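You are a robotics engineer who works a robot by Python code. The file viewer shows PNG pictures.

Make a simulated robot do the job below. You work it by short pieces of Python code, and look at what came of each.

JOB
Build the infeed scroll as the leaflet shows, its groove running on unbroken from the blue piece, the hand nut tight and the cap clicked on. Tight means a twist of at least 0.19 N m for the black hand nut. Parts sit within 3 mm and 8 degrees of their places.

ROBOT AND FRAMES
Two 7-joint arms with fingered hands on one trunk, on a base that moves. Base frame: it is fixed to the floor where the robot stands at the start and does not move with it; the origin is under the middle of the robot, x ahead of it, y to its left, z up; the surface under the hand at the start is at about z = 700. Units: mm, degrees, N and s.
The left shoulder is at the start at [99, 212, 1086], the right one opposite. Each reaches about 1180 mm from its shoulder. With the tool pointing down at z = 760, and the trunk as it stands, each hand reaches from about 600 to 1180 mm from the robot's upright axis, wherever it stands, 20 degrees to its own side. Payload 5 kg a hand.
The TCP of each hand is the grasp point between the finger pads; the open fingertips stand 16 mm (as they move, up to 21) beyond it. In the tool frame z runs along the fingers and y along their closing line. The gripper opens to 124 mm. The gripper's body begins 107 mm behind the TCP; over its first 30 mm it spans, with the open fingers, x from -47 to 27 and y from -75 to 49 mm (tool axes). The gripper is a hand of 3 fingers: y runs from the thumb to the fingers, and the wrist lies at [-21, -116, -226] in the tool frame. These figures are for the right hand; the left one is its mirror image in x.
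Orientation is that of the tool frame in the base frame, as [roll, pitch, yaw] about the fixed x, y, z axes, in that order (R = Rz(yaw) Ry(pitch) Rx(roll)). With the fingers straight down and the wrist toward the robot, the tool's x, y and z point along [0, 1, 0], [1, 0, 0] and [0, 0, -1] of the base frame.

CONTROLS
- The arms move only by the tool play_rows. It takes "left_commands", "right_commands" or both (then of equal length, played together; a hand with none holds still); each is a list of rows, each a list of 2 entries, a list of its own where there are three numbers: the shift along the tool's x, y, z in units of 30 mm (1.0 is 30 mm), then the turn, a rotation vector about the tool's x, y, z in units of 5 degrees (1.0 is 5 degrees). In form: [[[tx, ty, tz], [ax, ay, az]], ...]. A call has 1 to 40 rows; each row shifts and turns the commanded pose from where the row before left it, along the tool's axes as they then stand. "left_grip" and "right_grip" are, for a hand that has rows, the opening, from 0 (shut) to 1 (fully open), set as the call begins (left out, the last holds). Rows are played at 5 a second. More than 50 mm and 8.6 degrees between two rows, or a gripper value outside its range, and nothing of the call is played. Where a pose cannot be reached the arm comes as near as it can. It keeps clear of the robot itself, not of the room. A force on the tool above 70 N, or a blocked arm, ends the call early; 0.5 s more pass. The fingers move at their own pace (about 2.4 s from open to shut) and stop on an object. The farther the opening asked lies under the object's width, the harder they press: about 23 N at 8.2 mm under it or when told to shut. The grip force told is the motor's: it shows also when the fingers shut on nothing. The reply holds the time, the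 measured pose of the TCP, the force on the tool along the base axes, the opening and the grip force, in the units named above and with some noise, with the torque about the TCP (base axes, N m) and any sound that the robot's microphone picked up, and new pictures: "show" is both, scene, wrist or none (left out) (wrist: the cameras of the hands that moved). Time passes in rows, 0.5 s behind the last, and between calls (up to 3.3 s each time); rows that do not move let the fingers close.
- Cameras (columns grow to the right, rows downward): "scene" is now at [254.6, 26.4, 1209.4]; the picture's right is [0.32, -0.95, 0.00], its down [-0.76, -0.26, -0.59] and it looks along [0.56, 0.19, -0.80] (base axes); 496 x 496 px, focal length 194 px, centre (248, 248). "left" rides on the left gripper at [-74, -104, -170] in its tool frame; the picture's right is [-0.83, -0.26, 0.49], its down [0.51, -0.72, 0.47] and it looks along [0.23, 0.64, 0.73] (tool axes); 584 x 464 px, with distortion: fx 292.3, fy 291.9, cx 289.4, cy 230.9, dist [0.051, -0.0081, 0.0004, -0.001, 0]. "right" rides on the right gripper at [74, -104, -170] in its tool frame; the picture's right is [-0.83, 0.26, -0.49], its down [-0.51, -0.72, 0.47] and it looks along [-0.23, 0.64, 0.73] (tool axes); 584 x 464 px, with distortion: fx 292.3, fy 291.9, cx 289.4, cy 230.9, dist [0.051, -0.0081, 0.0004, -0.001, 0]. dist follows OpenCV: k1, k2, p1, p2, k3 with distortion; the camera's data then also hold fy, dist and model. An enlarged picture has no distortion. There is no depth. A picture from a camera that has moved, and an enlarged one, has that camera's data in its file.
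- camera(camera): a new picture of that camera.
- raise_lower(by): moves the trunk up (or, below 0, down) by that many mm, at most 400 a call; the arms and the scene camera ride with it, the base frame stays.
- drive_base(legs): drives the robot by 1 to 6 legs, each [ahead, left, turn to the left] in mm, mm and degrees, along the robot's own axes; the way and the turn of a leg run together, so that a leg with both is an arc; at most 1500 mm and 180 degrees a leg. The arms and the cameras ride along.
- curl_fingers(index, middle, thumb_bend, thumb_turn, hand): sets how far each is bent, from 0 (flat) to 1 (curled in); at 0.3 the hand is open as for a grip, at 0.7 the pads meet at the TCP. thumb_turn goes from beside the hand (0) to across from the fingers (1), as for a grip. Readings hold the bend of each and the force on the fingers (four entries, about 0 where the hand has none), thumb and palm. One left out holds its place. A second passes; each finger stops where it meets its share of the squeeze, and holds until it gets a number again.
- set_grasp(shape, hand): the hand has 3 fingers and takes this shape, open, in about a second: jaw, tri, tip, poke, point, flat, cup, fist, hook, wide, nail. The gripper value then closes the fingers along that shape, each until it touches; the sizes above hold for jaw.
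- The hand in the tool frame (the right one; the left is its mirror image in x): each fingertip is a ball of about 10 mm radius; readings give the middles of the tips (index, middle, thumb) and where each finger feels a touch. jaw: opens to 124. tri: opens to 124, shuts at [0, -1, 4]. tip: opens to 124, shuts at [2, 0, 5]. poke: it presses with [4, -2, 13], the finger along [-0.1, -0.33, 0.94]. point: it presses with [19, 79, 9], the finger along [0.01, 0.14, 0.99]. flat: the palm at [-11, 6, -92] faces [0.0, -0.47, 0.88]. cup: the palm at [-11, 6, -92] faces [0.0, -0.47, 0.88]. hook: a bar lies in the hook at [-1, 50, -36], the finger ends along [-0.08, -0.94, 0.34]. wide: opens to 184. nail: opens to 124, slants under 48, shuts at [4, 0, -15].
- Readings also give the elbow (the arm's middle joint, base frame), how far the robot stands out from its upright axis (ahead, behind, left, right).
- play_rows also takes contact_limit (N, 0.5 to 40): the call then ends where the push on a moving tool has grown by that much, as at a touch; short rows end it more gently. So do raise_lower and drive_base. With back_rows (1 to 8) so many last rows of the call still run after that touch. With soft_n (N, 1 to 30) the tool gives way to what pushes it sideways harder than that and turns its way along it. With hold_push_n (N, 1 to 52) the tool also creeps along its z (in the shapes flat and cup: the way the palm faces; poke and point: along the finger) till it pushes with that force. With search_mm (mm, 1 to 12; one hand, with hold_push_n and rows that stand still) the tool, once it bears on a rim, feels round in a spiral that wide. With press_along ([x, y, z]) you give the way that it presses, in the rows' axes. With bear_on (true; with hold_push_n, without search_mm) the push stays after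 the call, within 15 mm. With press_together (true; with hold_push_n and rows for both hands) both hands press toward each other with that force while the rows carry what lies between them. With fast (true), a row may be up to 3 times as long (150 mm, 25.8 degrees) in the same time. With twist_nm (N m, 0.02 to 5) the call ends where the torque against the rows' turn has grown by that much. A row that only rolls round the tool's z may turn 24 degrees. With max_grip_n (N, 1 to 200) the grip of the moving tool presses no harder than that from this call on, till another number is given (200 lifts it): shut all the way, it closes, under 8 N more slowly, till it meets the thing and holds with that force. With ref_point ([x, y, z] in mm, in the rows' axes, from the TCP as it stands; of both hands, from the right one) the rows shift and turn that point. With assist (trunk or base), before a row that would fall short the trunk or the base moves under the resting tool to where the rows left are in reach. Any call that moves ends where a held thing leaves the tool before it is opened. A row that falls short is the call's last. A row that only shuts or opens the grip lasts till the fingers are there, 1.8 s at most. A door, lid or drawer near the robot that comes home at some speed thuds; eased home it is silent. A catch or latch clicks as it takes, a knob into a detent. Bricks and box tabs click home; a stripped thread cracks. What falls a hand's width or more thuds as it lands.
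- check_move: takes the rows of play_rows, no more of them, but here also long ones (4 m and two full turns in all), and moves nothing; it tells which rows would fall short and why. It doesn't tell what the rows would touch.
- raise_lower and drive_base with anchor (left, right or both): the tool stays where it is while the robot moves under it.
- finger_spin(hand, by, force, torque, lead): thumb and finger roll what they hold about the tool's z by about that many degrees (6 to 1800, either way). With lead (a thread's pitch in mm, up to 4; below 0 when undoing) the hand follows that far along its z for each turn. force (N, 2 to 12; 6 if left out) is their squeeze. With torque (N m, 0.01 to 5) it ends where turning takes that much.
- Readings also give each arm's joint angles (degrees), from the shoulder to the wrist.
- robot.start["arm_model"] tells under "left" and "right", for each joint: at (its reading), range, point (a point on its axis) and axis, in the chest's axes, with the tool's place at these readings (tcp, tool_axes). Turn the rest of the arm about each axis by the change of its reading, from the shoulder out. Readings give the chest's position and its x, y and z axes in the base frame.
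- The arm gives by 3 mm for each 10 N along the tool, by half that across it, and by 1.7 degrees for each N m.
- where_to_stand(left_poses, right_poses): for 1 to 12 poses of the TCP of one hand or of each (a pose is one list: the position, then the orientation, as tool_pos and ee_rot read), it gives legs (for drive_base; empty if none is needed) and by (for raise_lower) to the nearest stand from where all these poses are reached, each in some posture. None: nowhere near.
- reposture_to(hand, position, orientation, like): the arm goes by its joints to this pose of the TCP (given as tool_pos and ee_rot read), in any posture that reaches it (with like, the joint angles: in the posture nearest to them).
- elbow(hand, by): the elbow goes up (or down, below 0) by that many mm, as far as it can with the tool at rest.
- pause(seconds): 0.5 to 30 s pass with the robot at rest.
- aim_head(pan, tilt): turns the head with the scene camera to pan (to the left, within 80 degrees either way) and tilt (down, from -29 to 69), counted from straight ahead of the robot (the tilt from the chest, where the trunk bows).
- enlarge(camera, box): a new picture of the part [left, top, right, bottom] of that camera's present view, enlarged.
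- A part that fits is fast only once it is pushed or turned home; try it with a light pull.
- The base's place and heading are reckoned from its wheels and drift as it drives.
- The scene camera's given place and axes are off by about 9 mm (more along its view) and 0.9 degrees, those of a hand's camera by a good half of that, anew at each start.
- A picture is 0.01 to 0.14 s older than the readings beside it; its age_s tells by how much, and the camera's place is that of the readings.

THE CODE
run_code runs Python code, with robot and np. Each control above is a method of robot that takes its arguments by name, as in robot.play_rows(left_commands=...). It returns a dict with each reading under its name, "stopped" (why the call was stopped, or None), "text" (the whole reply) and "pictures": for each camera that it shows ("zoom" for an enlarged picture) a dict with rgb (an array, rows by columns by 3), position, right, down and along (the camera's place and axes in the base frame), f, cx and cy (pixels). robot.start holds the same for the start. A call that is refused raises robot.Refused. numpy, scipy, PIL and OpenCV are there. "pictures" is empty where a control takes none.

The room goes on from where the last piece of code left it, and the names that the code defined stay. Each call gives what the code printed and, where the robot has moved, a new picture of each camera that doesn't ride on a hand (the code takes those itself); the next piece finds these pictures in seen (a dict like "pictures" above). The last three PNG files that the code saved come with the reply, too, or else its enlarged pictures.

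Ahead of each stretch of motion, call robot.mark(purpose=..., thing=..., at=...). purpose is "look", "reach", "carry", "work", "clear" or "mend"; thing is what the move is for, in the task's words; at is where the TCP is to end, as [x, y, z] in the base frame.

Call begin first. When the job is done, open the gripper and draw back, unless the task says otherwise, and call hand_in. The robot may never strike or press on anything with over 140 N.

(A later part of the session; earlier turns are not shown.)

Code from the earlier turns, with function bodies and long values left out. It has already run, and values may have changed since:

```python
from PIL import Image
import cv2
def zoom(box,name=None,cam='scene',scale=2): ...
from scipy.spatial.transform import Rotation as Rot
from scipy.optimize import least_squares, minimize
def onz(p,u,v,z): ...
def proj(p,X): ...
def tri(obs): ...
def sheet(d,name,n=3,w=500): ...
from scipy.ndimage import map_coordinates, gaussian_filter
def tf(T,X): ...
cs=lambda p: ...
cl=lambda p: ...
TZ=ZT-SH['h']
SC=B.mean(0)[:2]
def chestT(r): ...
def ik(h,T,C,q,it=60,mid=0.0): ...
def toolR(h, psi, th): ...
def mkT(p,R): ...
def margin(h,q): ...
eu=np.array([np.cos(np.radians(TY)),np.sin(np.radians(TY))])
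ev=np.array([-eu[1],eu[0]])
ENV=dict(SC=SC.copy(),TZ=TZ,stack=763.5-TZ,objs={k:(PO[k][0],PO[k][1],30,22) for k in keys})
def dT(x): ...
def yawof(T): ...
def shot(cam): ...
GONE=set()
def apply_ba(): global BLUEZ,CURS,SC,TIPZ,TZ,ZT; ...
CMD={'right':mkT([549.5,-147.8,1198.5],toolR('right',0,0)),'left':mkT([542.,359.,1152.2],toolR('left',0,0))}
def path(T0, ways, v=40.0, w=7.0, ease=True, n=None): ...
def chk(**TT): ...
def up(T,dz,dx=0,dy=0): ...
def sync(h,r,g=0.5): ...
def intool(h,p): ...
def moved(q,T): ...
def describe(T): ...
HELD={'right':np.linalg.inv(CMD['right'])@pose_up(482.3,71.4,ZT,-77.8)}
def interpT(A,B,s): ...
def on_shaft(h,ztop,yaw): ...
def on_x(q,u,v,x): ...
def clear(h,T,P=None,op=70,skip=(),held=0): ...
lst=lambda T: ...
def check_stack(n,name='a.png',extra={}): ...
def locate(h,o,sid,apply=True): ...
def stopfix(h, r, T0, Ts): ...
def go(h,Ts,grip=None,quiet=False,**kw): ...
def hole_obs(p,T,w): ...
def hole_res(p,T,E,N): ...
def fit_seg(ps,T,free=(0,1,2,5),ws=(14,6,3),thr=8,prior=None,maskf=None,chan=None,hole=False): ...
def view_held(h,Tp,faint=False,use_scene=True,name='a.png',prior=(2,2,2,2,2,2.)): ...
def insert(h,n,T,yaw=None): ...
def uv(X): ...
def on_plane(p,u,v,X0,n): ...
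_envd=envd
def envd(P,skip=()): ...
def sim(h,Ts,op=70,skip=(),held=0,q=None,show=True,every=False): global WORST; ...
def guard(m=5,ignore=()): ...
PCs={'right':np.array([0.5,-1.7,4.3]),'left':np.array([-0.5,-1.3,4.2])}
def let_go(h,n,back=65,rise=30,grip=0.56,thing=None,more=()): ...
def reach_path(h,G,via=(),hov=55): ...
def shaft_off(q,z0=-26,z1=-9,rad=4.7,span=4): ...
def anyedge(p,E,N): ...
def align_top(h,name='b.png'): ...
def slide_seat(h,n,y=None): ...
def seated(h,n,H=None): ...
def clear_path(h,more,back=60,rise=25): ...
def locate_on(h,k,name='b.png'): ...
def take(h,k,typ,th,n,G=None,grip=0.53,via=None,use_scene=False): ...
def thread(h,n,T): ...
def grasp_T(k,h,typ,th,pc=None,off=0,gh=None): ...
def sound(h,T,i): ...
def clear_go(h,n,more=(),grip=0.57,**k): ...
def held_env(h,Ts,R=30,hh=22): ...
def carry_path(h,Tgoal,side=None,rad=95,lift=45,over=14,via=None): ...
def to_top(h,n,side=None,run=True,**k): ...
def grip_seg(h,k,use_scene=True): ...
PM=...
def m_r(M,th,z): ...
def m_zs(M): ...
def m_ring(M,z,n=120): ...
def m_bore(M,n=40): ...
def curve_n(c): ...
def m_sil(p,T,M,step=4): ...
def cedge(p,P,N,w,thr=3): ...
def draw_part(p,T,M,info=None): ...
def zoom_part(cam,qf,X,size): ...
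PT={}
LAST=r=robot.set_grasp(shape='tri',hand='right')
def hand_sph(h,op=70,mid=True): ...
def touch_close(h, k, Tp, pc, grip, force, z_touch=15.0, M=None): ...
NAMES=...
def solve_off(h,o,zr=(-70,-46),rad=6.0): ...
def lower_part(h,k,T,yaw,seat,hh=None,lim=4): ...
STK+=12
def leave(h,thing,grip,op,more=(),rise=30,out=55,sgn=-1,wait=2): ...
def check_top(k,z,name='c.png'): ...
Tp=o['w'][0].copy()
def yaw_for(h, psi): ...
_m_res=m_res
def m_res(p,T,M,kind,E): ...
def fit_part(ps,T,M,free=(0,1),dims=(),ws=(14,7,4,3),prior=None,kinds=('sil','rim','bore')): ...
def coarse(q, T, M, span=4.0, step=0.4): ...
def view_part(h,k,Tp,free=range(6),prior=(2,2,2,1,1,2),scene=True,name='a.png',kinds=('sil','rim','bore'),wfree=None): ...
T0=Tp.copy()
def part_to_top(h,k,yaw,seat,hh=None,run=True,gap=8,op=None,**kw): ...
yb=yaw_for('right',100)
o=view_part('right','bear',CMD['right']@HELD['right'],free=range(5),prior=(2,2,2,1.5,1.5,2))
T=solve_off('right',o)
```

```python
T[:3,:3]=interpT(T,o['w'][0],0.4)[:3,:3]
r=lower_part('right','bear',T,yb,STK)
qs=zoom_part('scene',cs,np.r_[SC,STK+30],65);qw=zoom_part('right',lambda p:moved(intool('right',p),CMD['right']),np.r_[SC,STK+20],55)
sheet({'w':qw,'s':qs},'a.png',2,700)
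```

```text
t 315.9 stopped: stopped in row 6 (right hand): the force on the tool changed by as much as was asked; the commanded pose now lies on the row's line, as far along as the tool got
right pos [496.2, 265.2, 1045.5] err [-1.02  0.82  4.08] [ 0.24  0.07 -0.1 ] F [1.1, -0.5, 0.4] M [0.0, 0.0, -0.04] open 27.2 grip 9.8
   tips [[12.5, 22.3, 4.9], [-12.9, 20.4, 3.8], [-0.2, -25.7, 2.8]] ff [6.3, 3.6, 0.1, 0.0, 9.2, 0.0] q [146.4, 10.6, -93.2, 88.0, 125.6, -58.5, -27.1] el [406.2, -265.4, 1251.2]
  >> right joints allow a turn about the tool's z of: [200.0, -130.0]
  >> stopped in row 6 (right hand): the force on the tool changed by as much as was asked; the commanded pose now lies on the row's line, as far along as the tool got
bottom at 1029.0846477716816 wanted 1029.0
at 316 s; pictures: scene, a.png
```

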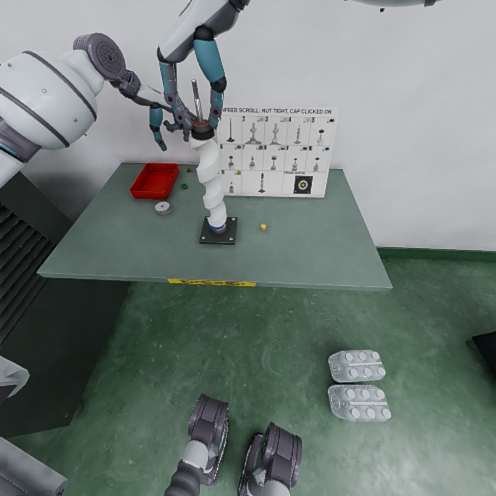

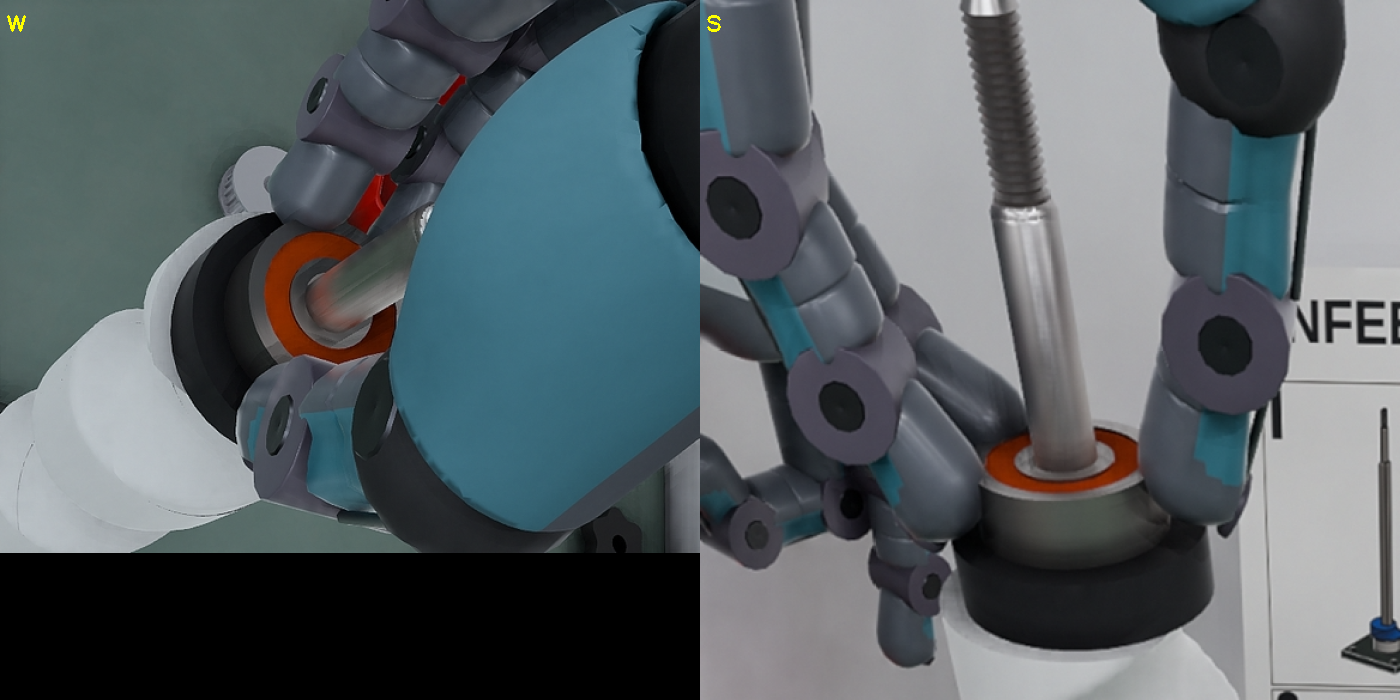

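```python
STK+=12;ENV['stack']=STK-TZ
leave('right','bearing',0.42,52,more=[mkT([610,120,930],toolR('right',60,0))],rise=25)
T=check_top('bear',STK)
X=np.array([745,570,TZ+25.])
qa=zoom_part('scene',cs,X,90);qb=zoom_part('left',cl,X+[20,-10,0],85)
sheet({'s':qa,'l':qb},'a.png',2,900)
```

```text
right 12 rows; margin 25 q [129  27 -85  99  85 -60  14] [(15, ('shaft', 'tip'), 0), (38, ('shaft', 'hand'), 5), (99, ('table', 'tip'), 0), (173, ('leaf', 'tip'), 11)]
every row is in reach
right fingertips at the last pose, as now bent (base frame): [[610.0, 145.0, 925.0], [632.0, 132.0, 926.0], [597.0, 98.0, 927.0]]
t 319.9 stopped: None
right pos [610.6, 120.0, 929.8] err [ 0.6  0.  -0.2] [ 0.17 -0.1   0.3 ] F [0.4, -0.5, -0.4] M [0.0, -0.01, -0.01] open 51.0 grip 0.1
   tips [[11.9, 35.6, 4.8], [-13.3, 35.5, 5.4], [-0.6, -36.9, 3.4]] ff [0.0, 0.0, 0.0, 0.0, 0.0, 0.0] q [151.2, 23.7, -114.2, 98.6, 104.6, -37.3, 10.7] el [371.2, -372.6, 1264.8]
  >> right joints allow a turn about the tool's z of: [190.0, -170.0]
bear on the shaft: pos [ 495.48  265.09 1040.72] tilt(x,y) [0.12 0.13] yaw 16.6 dz -0.28 [('sil', 98, 108), ('rim', 43, 46), (9.35, 39, 48), (15.1, 52, 52)]
at 320 s; pictures: scene, c.png, a.png
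```

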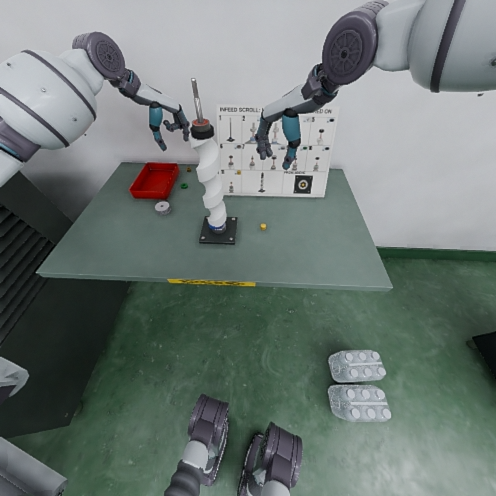

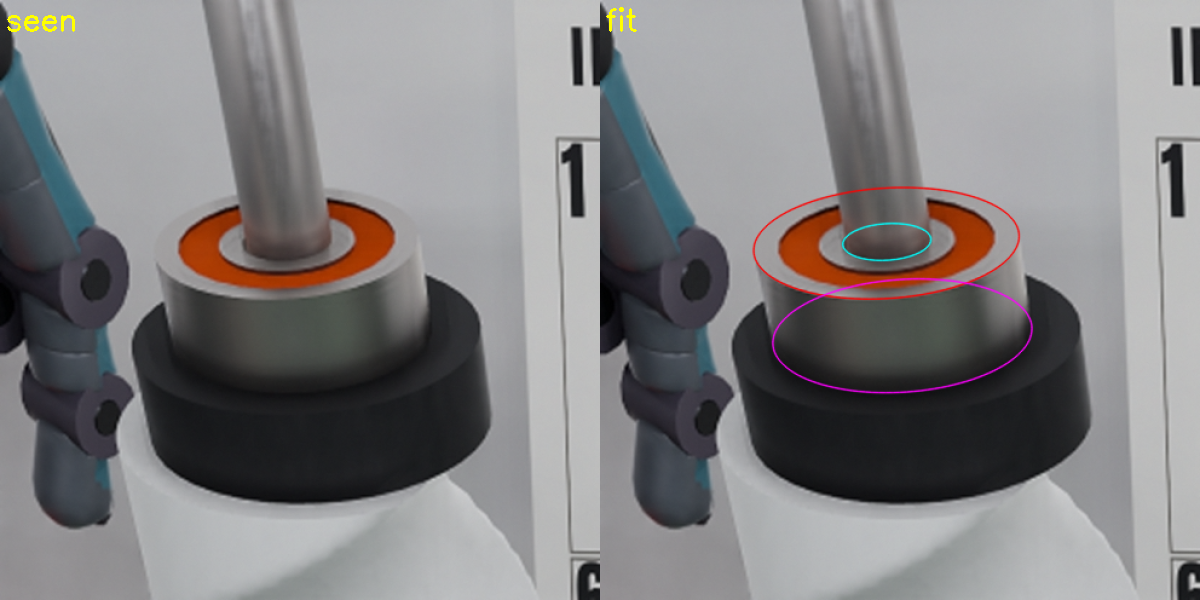

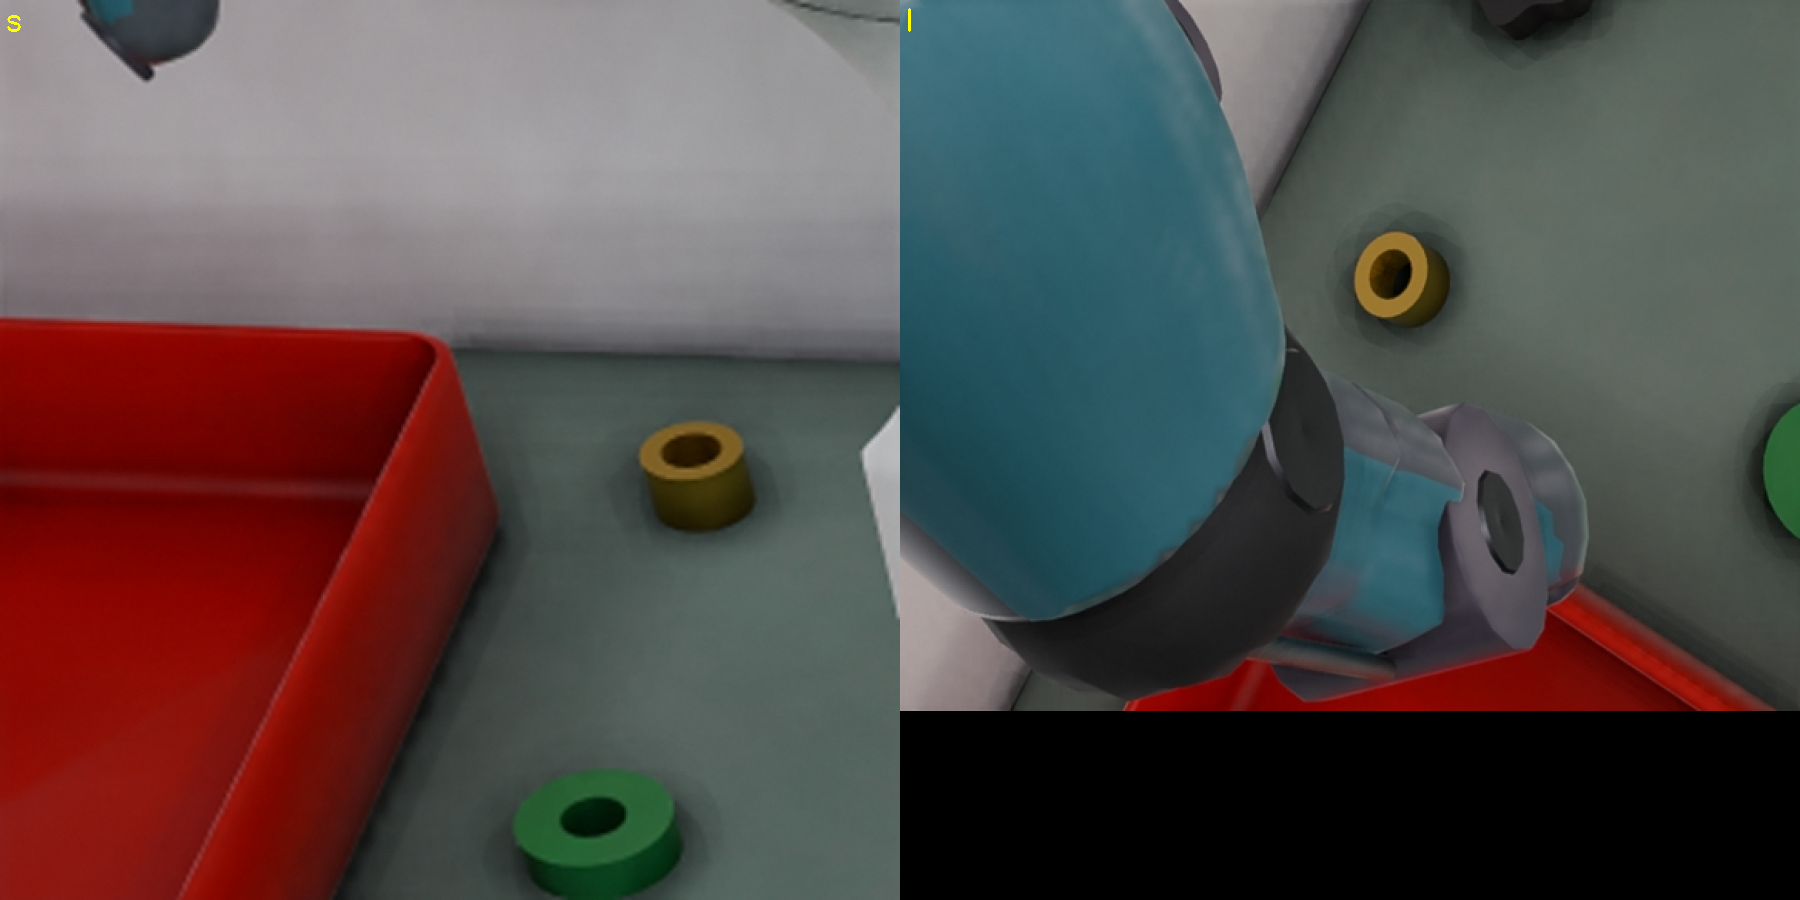

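```python
import inspect
print(PCs)
qa=cs(shot('scene')); qb=cl(shot('left'))
Image.fromarray(qa['rgb']).resize((992,992),Image.LANCZOS).save('a.png')
Image.fromarray(qb['rgb']).resize((1168,928),Image.LANCZOS).save('b.png')
```

```text
{'right': array([ 0.5, -1.7,  4.3]), 'left': array([-0.5, -1.3,  4.2])}
at 320 s; pictures: a.png, b.png
```

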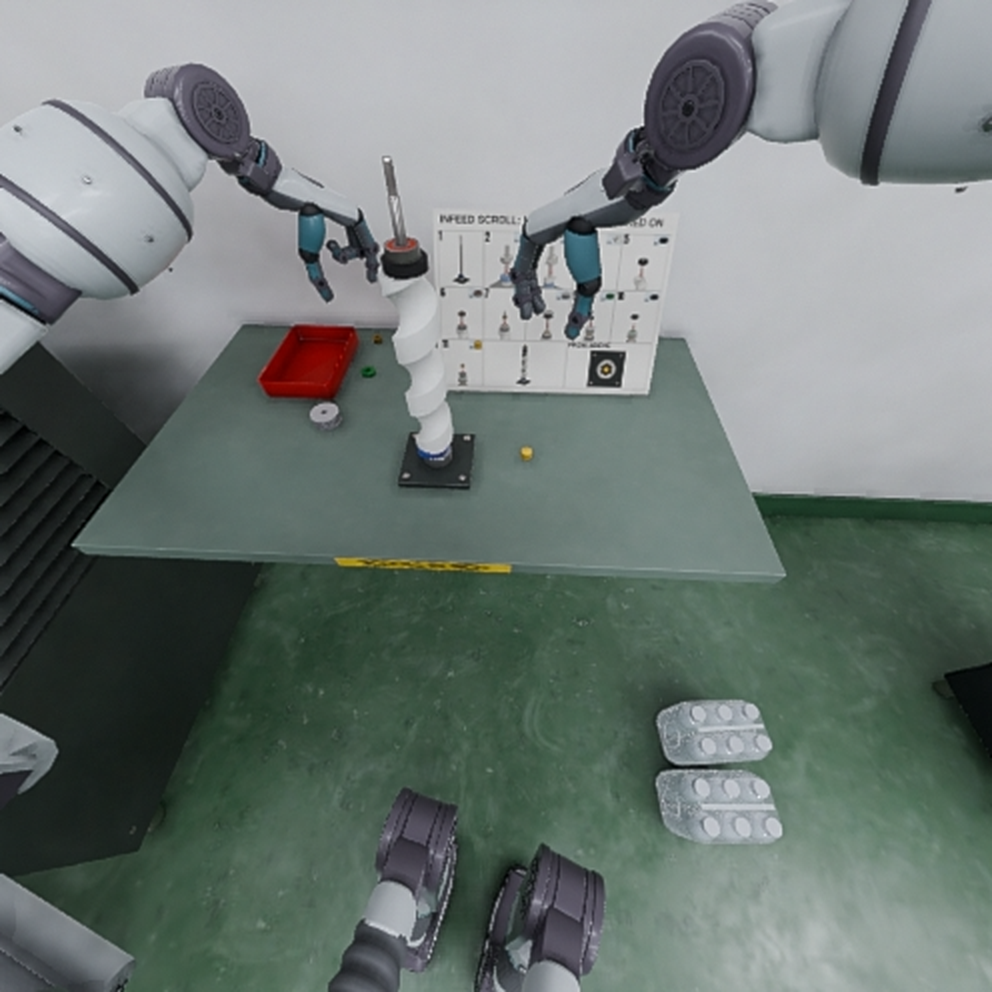

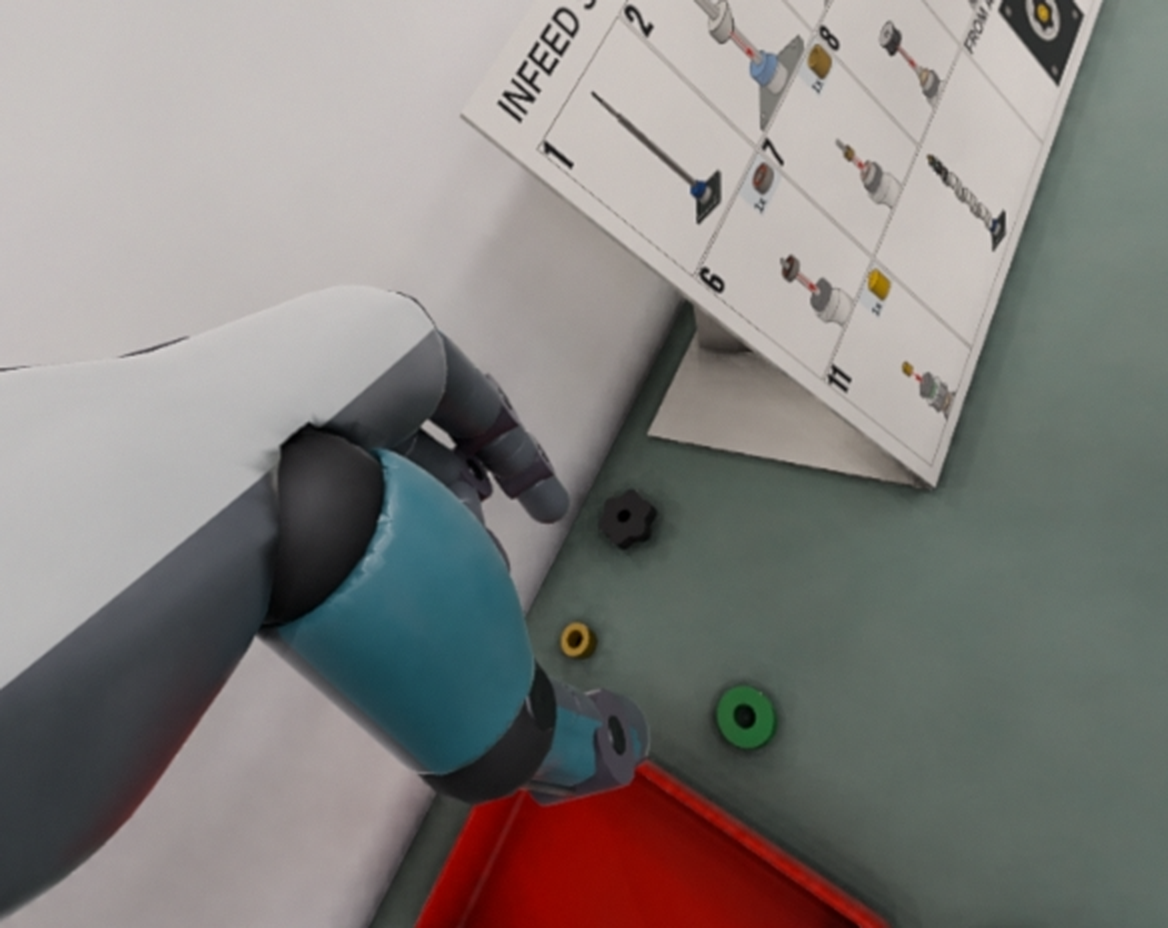

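```python
# tray corner near the left picture (644,762)/2 ; scene (355,326)/2 far right top corner
X,e=tri([(qb,644/2,762/2),(qa,356/2,327/2)]);print('tray corner',X,uv(X),e)
for uvp in [(644,762),(760,835),(885,926),(523,793),(470,812),(418,926)]:
    print(uvp,[np.round(uv(onz(qb,uvp[0]/2,uvp[1]/2,TZ+z)),1) for z in (25,35,45)])
print('wall/table edge')
for uvp in [(690,300),(600,480),(530,608),(430,800),(375,920)]:
    print(uvp,np.round(uv(onz(qb,uvp[0]/2,uvp[1]/2,TZ)),1))
print('leaflet base',[np.round(uv(onz(qb,a/2,b/2,TZ+2)),1) for a,b in [(650,433),(930,487),(695,345)]])
for k in ['brass','nut','green','pul']: print(k,np.round(uv(PT[k][:3,3]),1))
for k in ['brass','nut','green']:
    print(k, proj(qb,PT[k][:3,3])*2)
z=zoom([240,230,420,400],'a.png',cam='left',scale=1.6)
```

```text
tray corner [676.46 526.17 792.35] [248.74 198.69  91.84] [np.float64(17.22367960137909), np.float64(17.22367960137891)]
(644, 762) [array([270.4, 222.8,  25. ]), array([266. , 221.5,  35. ]), array([261.6, 220.2,  45. ])]
(760, 835) [array([206.2, 221.6,  25. ]), array([203.8, 220.3,  35. ]), array([201.3, 219.1,  45. ])]
(885, 926) [array([153.5, 224.2,  25. ]), array([152.7, 222.8,  35. ]), array([151.9, 221.5,  45. ])]
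(523, 793) [array([330.5, 271.9,  25. ]), array([324.2, 269. ,  35. ]), array([317.9, 266.2,  45. ])]
(470, 812) [array([358.2, 297.8,  25. ]), array([351. , 294.1,  35. ]), array([343.9, 290.5,  45. ])]
(418, 926) [array([356.5, 357.3,  25. ]), array([349.4, 351.8,  35. ]), array([342.3, 346.3,  45. ])]
wall/table edge
(690, 300) [ 402.5 -106.8    0. ]
(600, 480) [402.1  70.1   0. ]
(530, 608) [407.1 179.7   0. ]
(430, 800) [409.7 317.9   0. ]
(375, 920) [405.8 387.7   0. ]
leaflet base [array([377.4,  23.2,   2. ]), array([189.3,  22.1,   2. ]), array([375.7, -60.4,   2. ])]
brass [353.2 183.4  12. ]
nut [357.4  95.1  16. ]
green [237.  177.4   8. ]
pul [ 93.6 222.5  20. ]
brass [[573.92 637.09]]
nut [[622.98 514.61]]
green [[743.34 713.81]]
at 320 s; pictures: a.png
```

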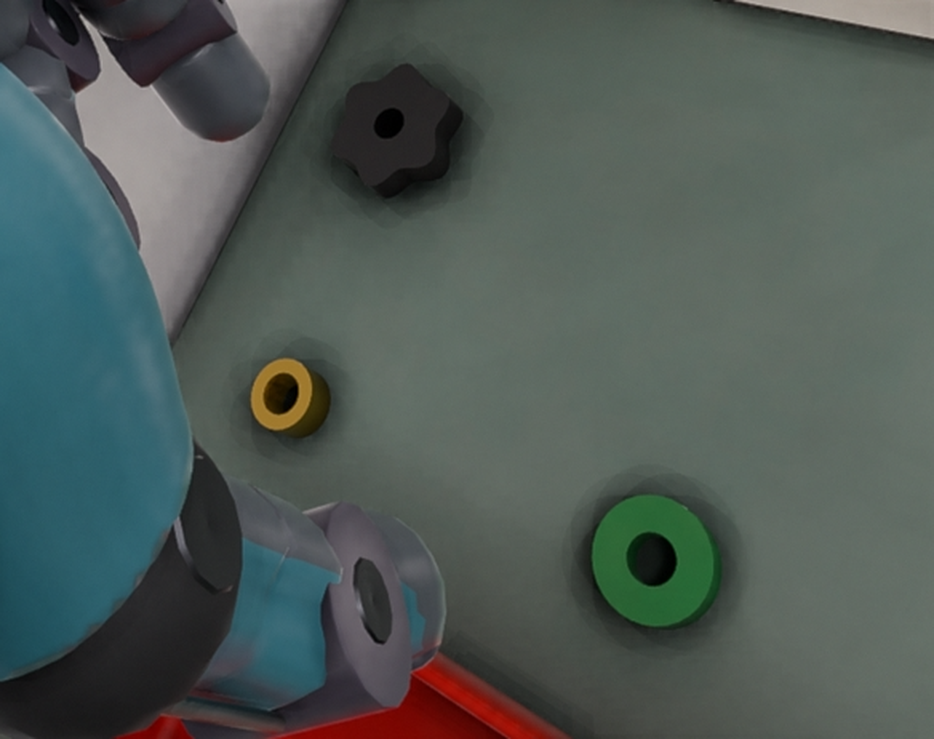

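```python
def toolRp(h,psi,th,pit=0): return toolR(h,psi,th)@Rot.from_euler('x',pit,degrees=True).as_matrix()
# sign of pitch: want thumb tip (0,-20,3) and index tip (0,20,5) level
for pit in (-3,0,3):
    R_=toolRp('left',0,15,pit);print(pit,(R_@[0,20,5])[2],(R_@[0,-21,3])[2])
k='brass';pc=PCs['left']
def grasp_pose(h,k,psi,th,pit,zc,pc=None,xy=None):
    pc=PCs[h] if pc is None else pc;R_=toolRp(h,psi,th,pit);c=np.r_[PT[k][:2,3] if xy is None else xy,TZ+zc]
    return mkT(c-R_@pc,R_)
C=chestT(LAST)
for th in (12,15):
  for psi in (-30,-20,-10,0,10,20,30,40,50):
    T=grasp_pose('left',k,psi,th,-3,10)
    q,e,P=ik('left',T,C,np.array(LAST['left_joint angles']),60,0.025)
    print(th,psi,np.round(q).astype(int),round(margin('left',q).min()),round(e,2),clear('left',T,P,26,('brass',)+tuple(GONE)))
```

```text
-3 -3.8119572570005165 -3.9554118628939134
0 -4.829629131445341 -2.8977774788672046
3 -5.834063328144278 -1.8322004881929634
12 -30 [ 97  45 -40  41  92 -70 -45] 39 0.0 [(-11, 'tray', 'tip'), (-9, 'wall', 'hand'), (33, 'nut', 'tip')]
12 -20 [ 92  48 -40  50  88 -63 -31] 48 0.0 [(-8, 'tray', 'tip'), (-5, 'wall', 'hand'), (33, 'table', 'hand')]
12 -10 [ 89  51 -40  58  82 -57 -15] 56 0.0 [(-4, 'tray', 'tip'), (-1, 'wall', 'hand'), (33, 'table', 'hand')]
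12 0 [ 87  53 -41  64  75 -53   1] 62 0.0 [(1, 'tray', 'tip'), (4, 'wall', 'hand'), (33, 'table', 'hand')]
12 10 [ 86  55 -43  69  65 -52  19] 63 0.0 [(5, 'tray', 'hand'), (6, 'wall', 'hand'), (33, 'table', 'hand')]
12 20 [ 85  55 -44  73  54 -53  36] 62 0.0 [(5, 'tray', 'hand'), (7, 'wall', 'hand'), (33, 'table', 'hand')]
12 30 [ 85  55 -44  76  45 -57  51] 58 0.0 [(5, 'tray', 'hand'), (8, 'wall', 'hand'), (33, 'table', 'hand')]
12 40 [ 85  54 -44  78  37 -63  63] 52 0.0 [(5, 'tray', 'hand'), (10, 'wall', 'hand'), (33, 'table', 'hand')]
12 50 [ 85  52 -44  78  31 -70  74] 45 0.0 [(0, 'tray', 'hand'), (13, 'wall', 'hand'), (33, 'table', 'hand')]
15 -30 [ 99  43 -40  35  93 -73 -47] 33 0.0 [(-12, 'tray', 'tip'), (-12, 'wall', 'hand'), (33, 'table', 'hand')]
15 -20 [ 93  47 -39  47  90 -65 -32] 45 0.0 [(-9, 'tray', 'tip'), (-8, 'wall', 'hand'), (33, 'table', 'hand')]
15 -10 [ 89  50 -39  56  85 -59 -17] 54 0.0 [(-5, 'tray', 'tip'), (-3, 'wall', 'hand'), (33, 'table', 'hand')]
15 0 [ 87  53 -40  62  78 -54   0] 60 0.0 [(0, 'tray', 'tip'), (3, 'wall', 'hand'), (33, 'table', 'hand')]
15 10 [ 85  55 -42  68  68 -51  17] 64 0.0 [(3, 'tray', 'hand'), (6, 'wall', 'hand'), (33, 'table', 'hand')]
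15 20 [ 84  56 -43  73  57 -52  35] 63 0.0 [(3, 'tray', 'hand'), (7, 'wall', 'hand'), (33, 'table', 'hand')]
15 30 [ 84  55 -43  76  47 -55  51] 60 0.0 [(3, 'tray', 'hand'), (9, 'wall', 'hand'), (33, 'table', 'hand')]
15 40 [ 84  54 -43  78  38 -61  64] 54 0.0 [(3, 'tray', 'hand'), (11, 'wall', 'hand'), (33, 'table', 'hand')]
15 50 [ 84  53 -43  79  31 -68  75] 47 0.0 [(-2, 'tray', 'hand'), (14, 'wall', 'hand'), (33, 'table', 'hand')]
at 320 s; pictures: none, as the robot has not moved
```

```python
def XYZ(u,v,z): return np.r_[SC+u*eu+v*ev,TZ+z]
qz=cs(zoom([150,150,205,205]))
im=qz['rgb'].copy()
for z,c in ((35,(255,255,0)),):
    P=proj(qz,np.array([XYZ(150,221,z),XYZ(352,221,z),XYZ(352,360,z)]));cv2.polylines(im,[np.round(P).astype(np.int32)],False,c,1)
P=proj(qz,np.array([XYZ(405,100,0),XYZ(405,400,0)]));cv2.polylines(im,[np.round(P).astype(np.int32)],False,(0,255,255),1)
P=proj(qz,np.array([XYZ(410,100,0),XYZ(410,400,0)]));cv2.polylines(im,[np.round(P).astype(np.int32)],False,(255,0,255),1)
Image.fromarray(im).resize((992,992),Image.LANCZOS).save('a.png')
im=qb['rgb'].copy();im=cv2.resize(im,None,fx=2,fy=2,interpolation=cv2.INTER_CUBIC)
def line(A,B,c):
    P=proj(qb,np.linspace(A,B,20))*2;cv2.polylines(im,[np.round(P).astype(np.int32)],False,c,1)
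line(XYZ(150,221,35),XYZ(352,221,35),(255,255,0));line(XYZ(352,221,35),XYZ(352,360,35),(255,255,0));line(XYZ(405,-100,0),XYZ(405,400,0),(0,255,255));line(XYZ(415,-100,0),XYZ(415,400,0),(255,0,255))
Image.fromarray(im).save('b.png')
```

```text
at 320 s; pictures: a.png, b.png
```

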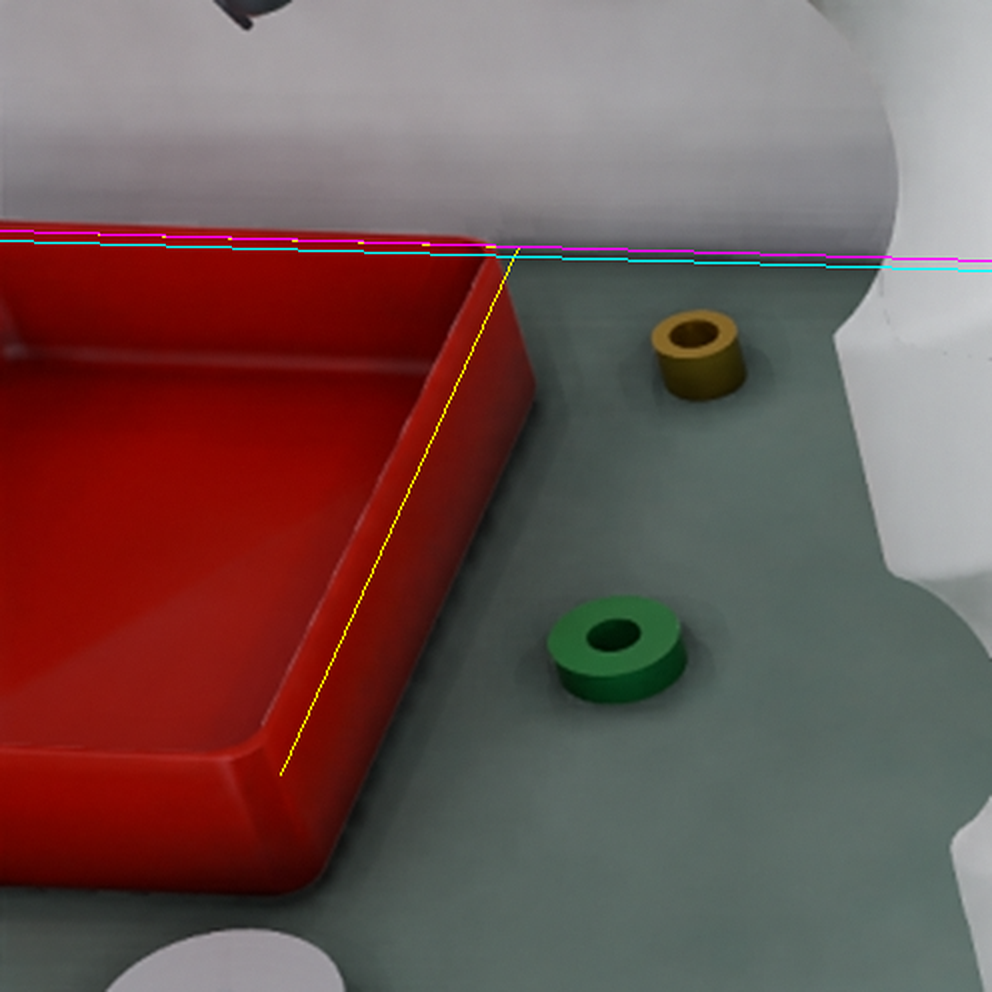

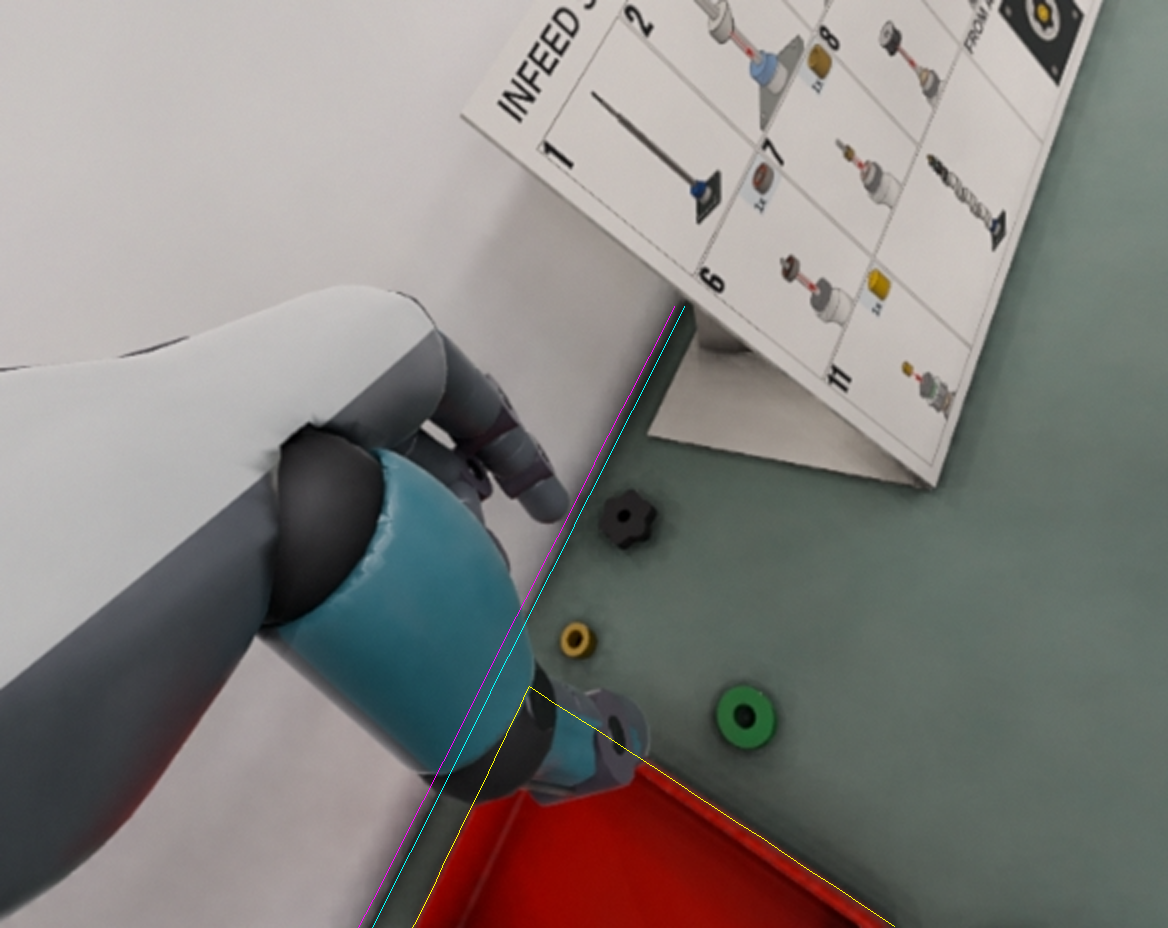

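```python
s=qz['rgb'].shape[0]/992
for z in (35,40,45,50):
    print(z,'scene right rim',[np.round(uv(onz(qz,a*s,b*s,TZ+z)),1)[:2] for a,b in [(492,258),(380,500),(265,735)]],'far rim',np.round(uv(onz(qz,300*s,232*s,TZ+z)),1)[:2],'near',np.round(uv(onz(qz,100*s,752*s,TZ+z)),1)[:2])
    print('   left: right rim',[np.round(uv(onz(qb,a/2,b/2,TZ+z)),1)[:2] for a,b in [(646,768),(880,925)]],'far',[np.round(uv(onz(qb,a/2,b/2,TZ+z)),1)[:2] for a,b in [(470,812),(418,926)]])
print('foot',[np.round(uv(onz(qz,a*s,b*s,TZ)),1)[:2] for a,b in [(537,392),(440,620),(330,865),(150,892)]])
print('foot left',[np.round(uv(onz(qb,a/2,b/2,TZ)),1)[:2] for a,b in [(652,762),(888,922)]])
z=zoom([280,340,460,464],'a.png',cam='left',scale=1.6)
```

```text
35 scene right rim [array([346.3, 225.9]), array([247.1, 226.2]), array([162.8, 227.8])] far rim [355.3 275.8] near [155.5 261. ]
   left: right rim [array([263.8, 223.3]), array([154.3, 223.5])] far [array([351. , 294.1]), array([349.4, 351.8])]
40 scene right rim [array([338.1, 222.4]), array([239.9, 222.7]), array([156.5, 224.3])] far rim [346.9 271.7] near [149.3 257.1]
   left: right rim [array([261.7, 222.7]), array([153.8, 222.9])] far [array([347.4, 292.3]), array([345.8, 349.1])]
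45 scene right rim [array([329.8, 218.8]), array([232.7, 219.1]), array([150.2, 220.7])] far rim [338.6 267.6] near [143.  253.2]
   left: right rim [array([259.5, 222. ]), array([153.4, 222.2])] far [array([343.9, 290.5]), array([342.3, 346.3])]
50 scene right rim [array([321.6, 215.2]), array([225.5, 215.6]), array([143.8, 217.1])] far rim [330.2 263.5] near [136.8 249.2]
   left: right rim [array([257.3, 221.3]), array([153. , 221.5])] far [array([340.3, 288.7]), array([338.7, 343.6])]
foot [array([344.6, 224.2]), array([251.3, 224.2]), array([163.1, 225.4]), array([152.3, 262.3])]
foot left [array([277.1, 223.7]), array([154.8, 225.5])]
at 320 s; pictures: a.png
```

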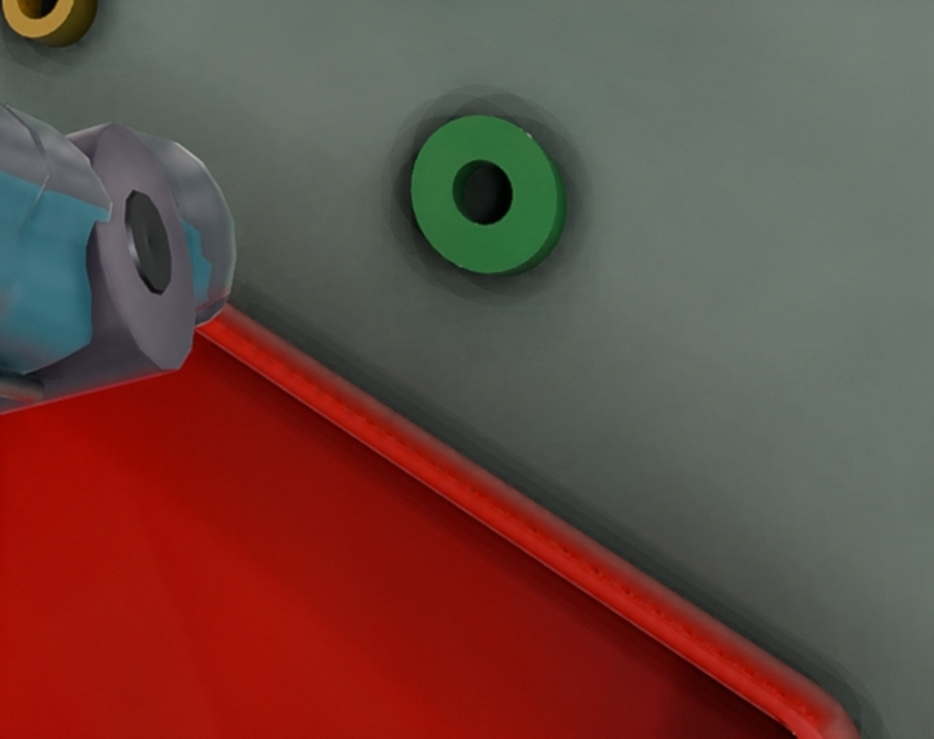

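```python
src=inspect.getsource(_envd).replace('def envd','def _envd').replace('[148,218,0],[355,365,38]','[148,221.5,0],[348,365,41]').replace("410-U[:,0]","407-U[:,0]")
exec(src)
for th in (11,13,15):
  for psi in (10,20,25,30,35,40):
    T=grasp_pose('left',k,psi,th,-3,10)
    q,e,P=ik('left',T,C,np.array(LAST['left_joint angles']),60,0.025)
    print(th,psi,np.round(q).astype(int),round(margin('left',q).min()),round(e,2),clear('left',T,P,25,('brass',)+tuple(GONE)))
# shaft against the hand at the seat
def shaft_in_hand(h,Tp_tool,ztop,op):
    S=hand_sph(h,op);best=[]
    for z in np.arange(ztop+2,TIPZ+.1,1.):
        r=6 if z<1082 else 5;X=tf(Tp_tool,np.array([0,0,z-ztop]));d=np.linalg.norm(S[:,:3]-X,axis=1)-S[:,3]-r;i=d.argmin();best.append((round(d[i],1),z,S[i].round()))
    return min(best[14:],key=lambda b:b[0])
for th in (0,8,11,13,15,18):
    T=grasp_pose('left',k,25,th,-3,10);print(th,shaft_in_hand('left',np.linalg.inv(T)@PT[k],1053,15))
```

```text
11 10 [ 86  55 -43  70  64 -52  19] 63 0.0 [(4, 'wall', 'hand'), (6, 'tray', 'hand'), (33, 'table', 'hand')]
11 20 [ 86  55 -44  73  53 -54  36] 61 0.0 [(4, 'tray', 'hand'), (5, 'wall', 'hand'), (33, 'table', 'hand')]
11 25 [ 85  55 -44  75  49 -56  44] 59 0.0 [(5, 'tray', 'hand'), (5, 'wall', 'hand'), (33, 'table', 'hand')]
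11 30 [ 85  55 -44  76  44 -58  51] 57 0.0 [(5, 'tray', 'hand'), (5, 'wall', 'hand'), (33, 'table', 'hand')]
11 35 [ 85  54 -44  77  40 -61  57] 54 0.0 [(6, 'tray', 'hand'), (6, 'wall', 'hand'), (33, 'table', 'hand')]
11 40 [ 85  53 -44  77  37 -64  63] 51 0.0 [(6, 'tray', 'hand'), (7, 'wall', 'hand'), (33, 'table', 'hand')]
13 10 [ 86  55 -42  69  66 -52  18] 63 0.0 [(4, 'tray', 'hand'), (4, 'wall', 'hand'), (33, 'table', 'hand')]
13 20 [ 85  55 -43  73  55 -53  36] 62 0.0 [(3, 'tray', 'hand'), (5, 'wall', 'hand'), (33, 'table', 'hand')]
13 25 [ 85  55 -44  75  50 -54  43] 61 0.0 [(3, 'tray', 'hand'), (5, 'wall', 'hand'), (33, 'table', 'hand')]
13 30 [ 85  55 -44  76  46 -57  51] 58 0.0 [(3, 'tray', 'hand'), (6, 'wall', 'hand'), (33, 'table', 'hand')]
13 35 [ 84  55 -44  77  41 -59  57] 56 0.0 [(4, 'tray', 'hand'), (7, 'wall', 'hand'), (33, 'table', 'hand')]
13 40 [ 84  54 -44  78  38 -62  64] 53 0.0 [(5, 'tray', 'hand'), (8, 'wall', 'hand'), (33, 'table', 'hand')]
15 10 [ 85  55 -42  68  68 -51  17] 64 0.0 [(3, 'tray', 'hand'), (4, 'wall', 'hand'), (33, 'table', 'hand')]
15 20 [ 84  56 -43  73  57 -52  35] 63 0.0 [(1, 'tray', 'hand'), (5, 'wall', 'hand'), (33, 'table', 'hand')]
15 25 [ 84  56 -43  74  52 -53  43] 62 0.0 [(1, 'tray', 'hand'), (5, 'wall', 'hand'), (33, 'table', 'hand')]
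15 30 [ 84  55 -43  76  47 -55  51] 60 0.0 [(2, 'tray', 'hand'), (6, 'wall', 'hand'), (33, 'table', 'hand')]
15 35 [ 84  55 -43  77  43 -58  58] 57 0.0 [(2, 'tray', 'hand'), (7, 'wall', 'hand'), (33, 'table', 'hand')]
15 40 [ 84  54 -43  78  38 -61  64] 54 0.0 [(3, 'tray', 'hand'), (8, 'wall', 'hand'), (33, 'table', 'hand')]
0 (np.float64(-6.7), np.float64(1099.0), array([  7.,  -1., -44.,   9.]))
8 (np.float64(-0.2), np.float64(1097.0), array([  7.,  -1., -44.,   9.]))
11 (np.float64(2.2), np.float64(1096.0), array([  7.,  -1., -44.,   9.]))
13 (np.float64(3.8), np.float64(1095.0), array([  7.,  -1., -44.,   9.]))
15 (np.float64(5.3), np.float64(1095.0), array([  7.,  -1., -44.,   9.]))
18 (np.float64(7.3), np.float64(1069.0), array([ -0., -18.,   4.,  12.]))
at 320 s; pictures: none, as the robot has not moved
```

```python
h='left';k='brass'
Tg=grasp_pose(h,k,35,13,-3,10)
pre=up(Tg,30,*(-eu*4))
W=interpT(CMD[h],pre,0.9);W[:3,3]=pre[:3,3]+np.r_[-eu*22,38]
Ts=path(CMD[h],[W,pre]);sim(h,Ts,op=40);sim(h,Ts,op=26);guard(4)
t=chk(left=Ts+[Tg]);assert t.startswith('every')
robot.mark(purpose='reach',thing=NAMES[k],at=lst(Tg))
r=go(h,Ts,26/124);sync(h,r,0.4)
print(r['left_fingertips'])
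o=view_part(h,k,PT[k],free=(0,1),prior=None,scene=True)
Image.fromarray(shot('left')['rgb']).resize((1168,928),Image.LANCZOS).save('b.png')
```

```text
left 11 rows; margin 45 q [ 86  56 -44  79  43 -62  58] [(4, ('wall', 'hand'), 10), (23, ('brass', 'tip'), 10), (30, ('tray', 'hand'), 10), (30, ('tray', 'tip'), 9), (99, ('leaf', 'hand'), 0)]
left 11 rows; margin 45 q [ 86  56 -44  79  43 -62  58] [(10, ('wall', 'hand'), 10), (19, ('brass', 'tip'), 10), (28, ('tray', 'tip'), 9), (99, ('table', 'tip'), 0), (104, ('leaf', 'hand'), 0)]
every row is in reach
left fingertips at the last pose, as now bent (base frame): [[819.0, 568.0, 711.0], [760.0, 559.0, 765.0], [744.0, 515.0, 708.0]]
t 322.5 stopped: None
left pos [776.8, 542.5, 743.1] err [-0.38  0.29 -1.45] [ 0.   0.  -0.2] F [-0.9, -0.2, -0.2] M [0.01, 0.01, -0.03] open 27.5 grip 0.1
   tips [[-2.0, 23.0, 4.0], [13.5, -4.1, -56.7], [0.1, -23.6, 4.4]] ff [0.0, 0.0, 0.0, 0.0, 0.0, 0.1] q [85.2, 55.4, -42.5, 78.9, 42.2, -62.0, 57.0] el [194.5, 591.8, 917.9]
  >> left joints allow a turn about the tool's z of: [110.0, -110.0]
[[-2.0, 23.0, 4.0], [13.5, -4.1, -56.7], [0.1, -23.6, 4.4]]
w pos [779.82 541.18 712.51] tilt(x,y) [0. 0.] yaw 0.0 shift [-1.13 -0.38  0.  ] [('sil', 131, 131), ('rim', 52, 53), ('bore', 24, 26)]
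s pos [781.02 541.54 712.51] tilt(x,y) [0. 0.] yaw 0.0 shift [ 0.06 -0.02  0.  ] [('sil', 16, 39), ('rim', 40, 46), ('bore', 12, 20)]
at 322 s; pictures: scene, a.png, b.png
```

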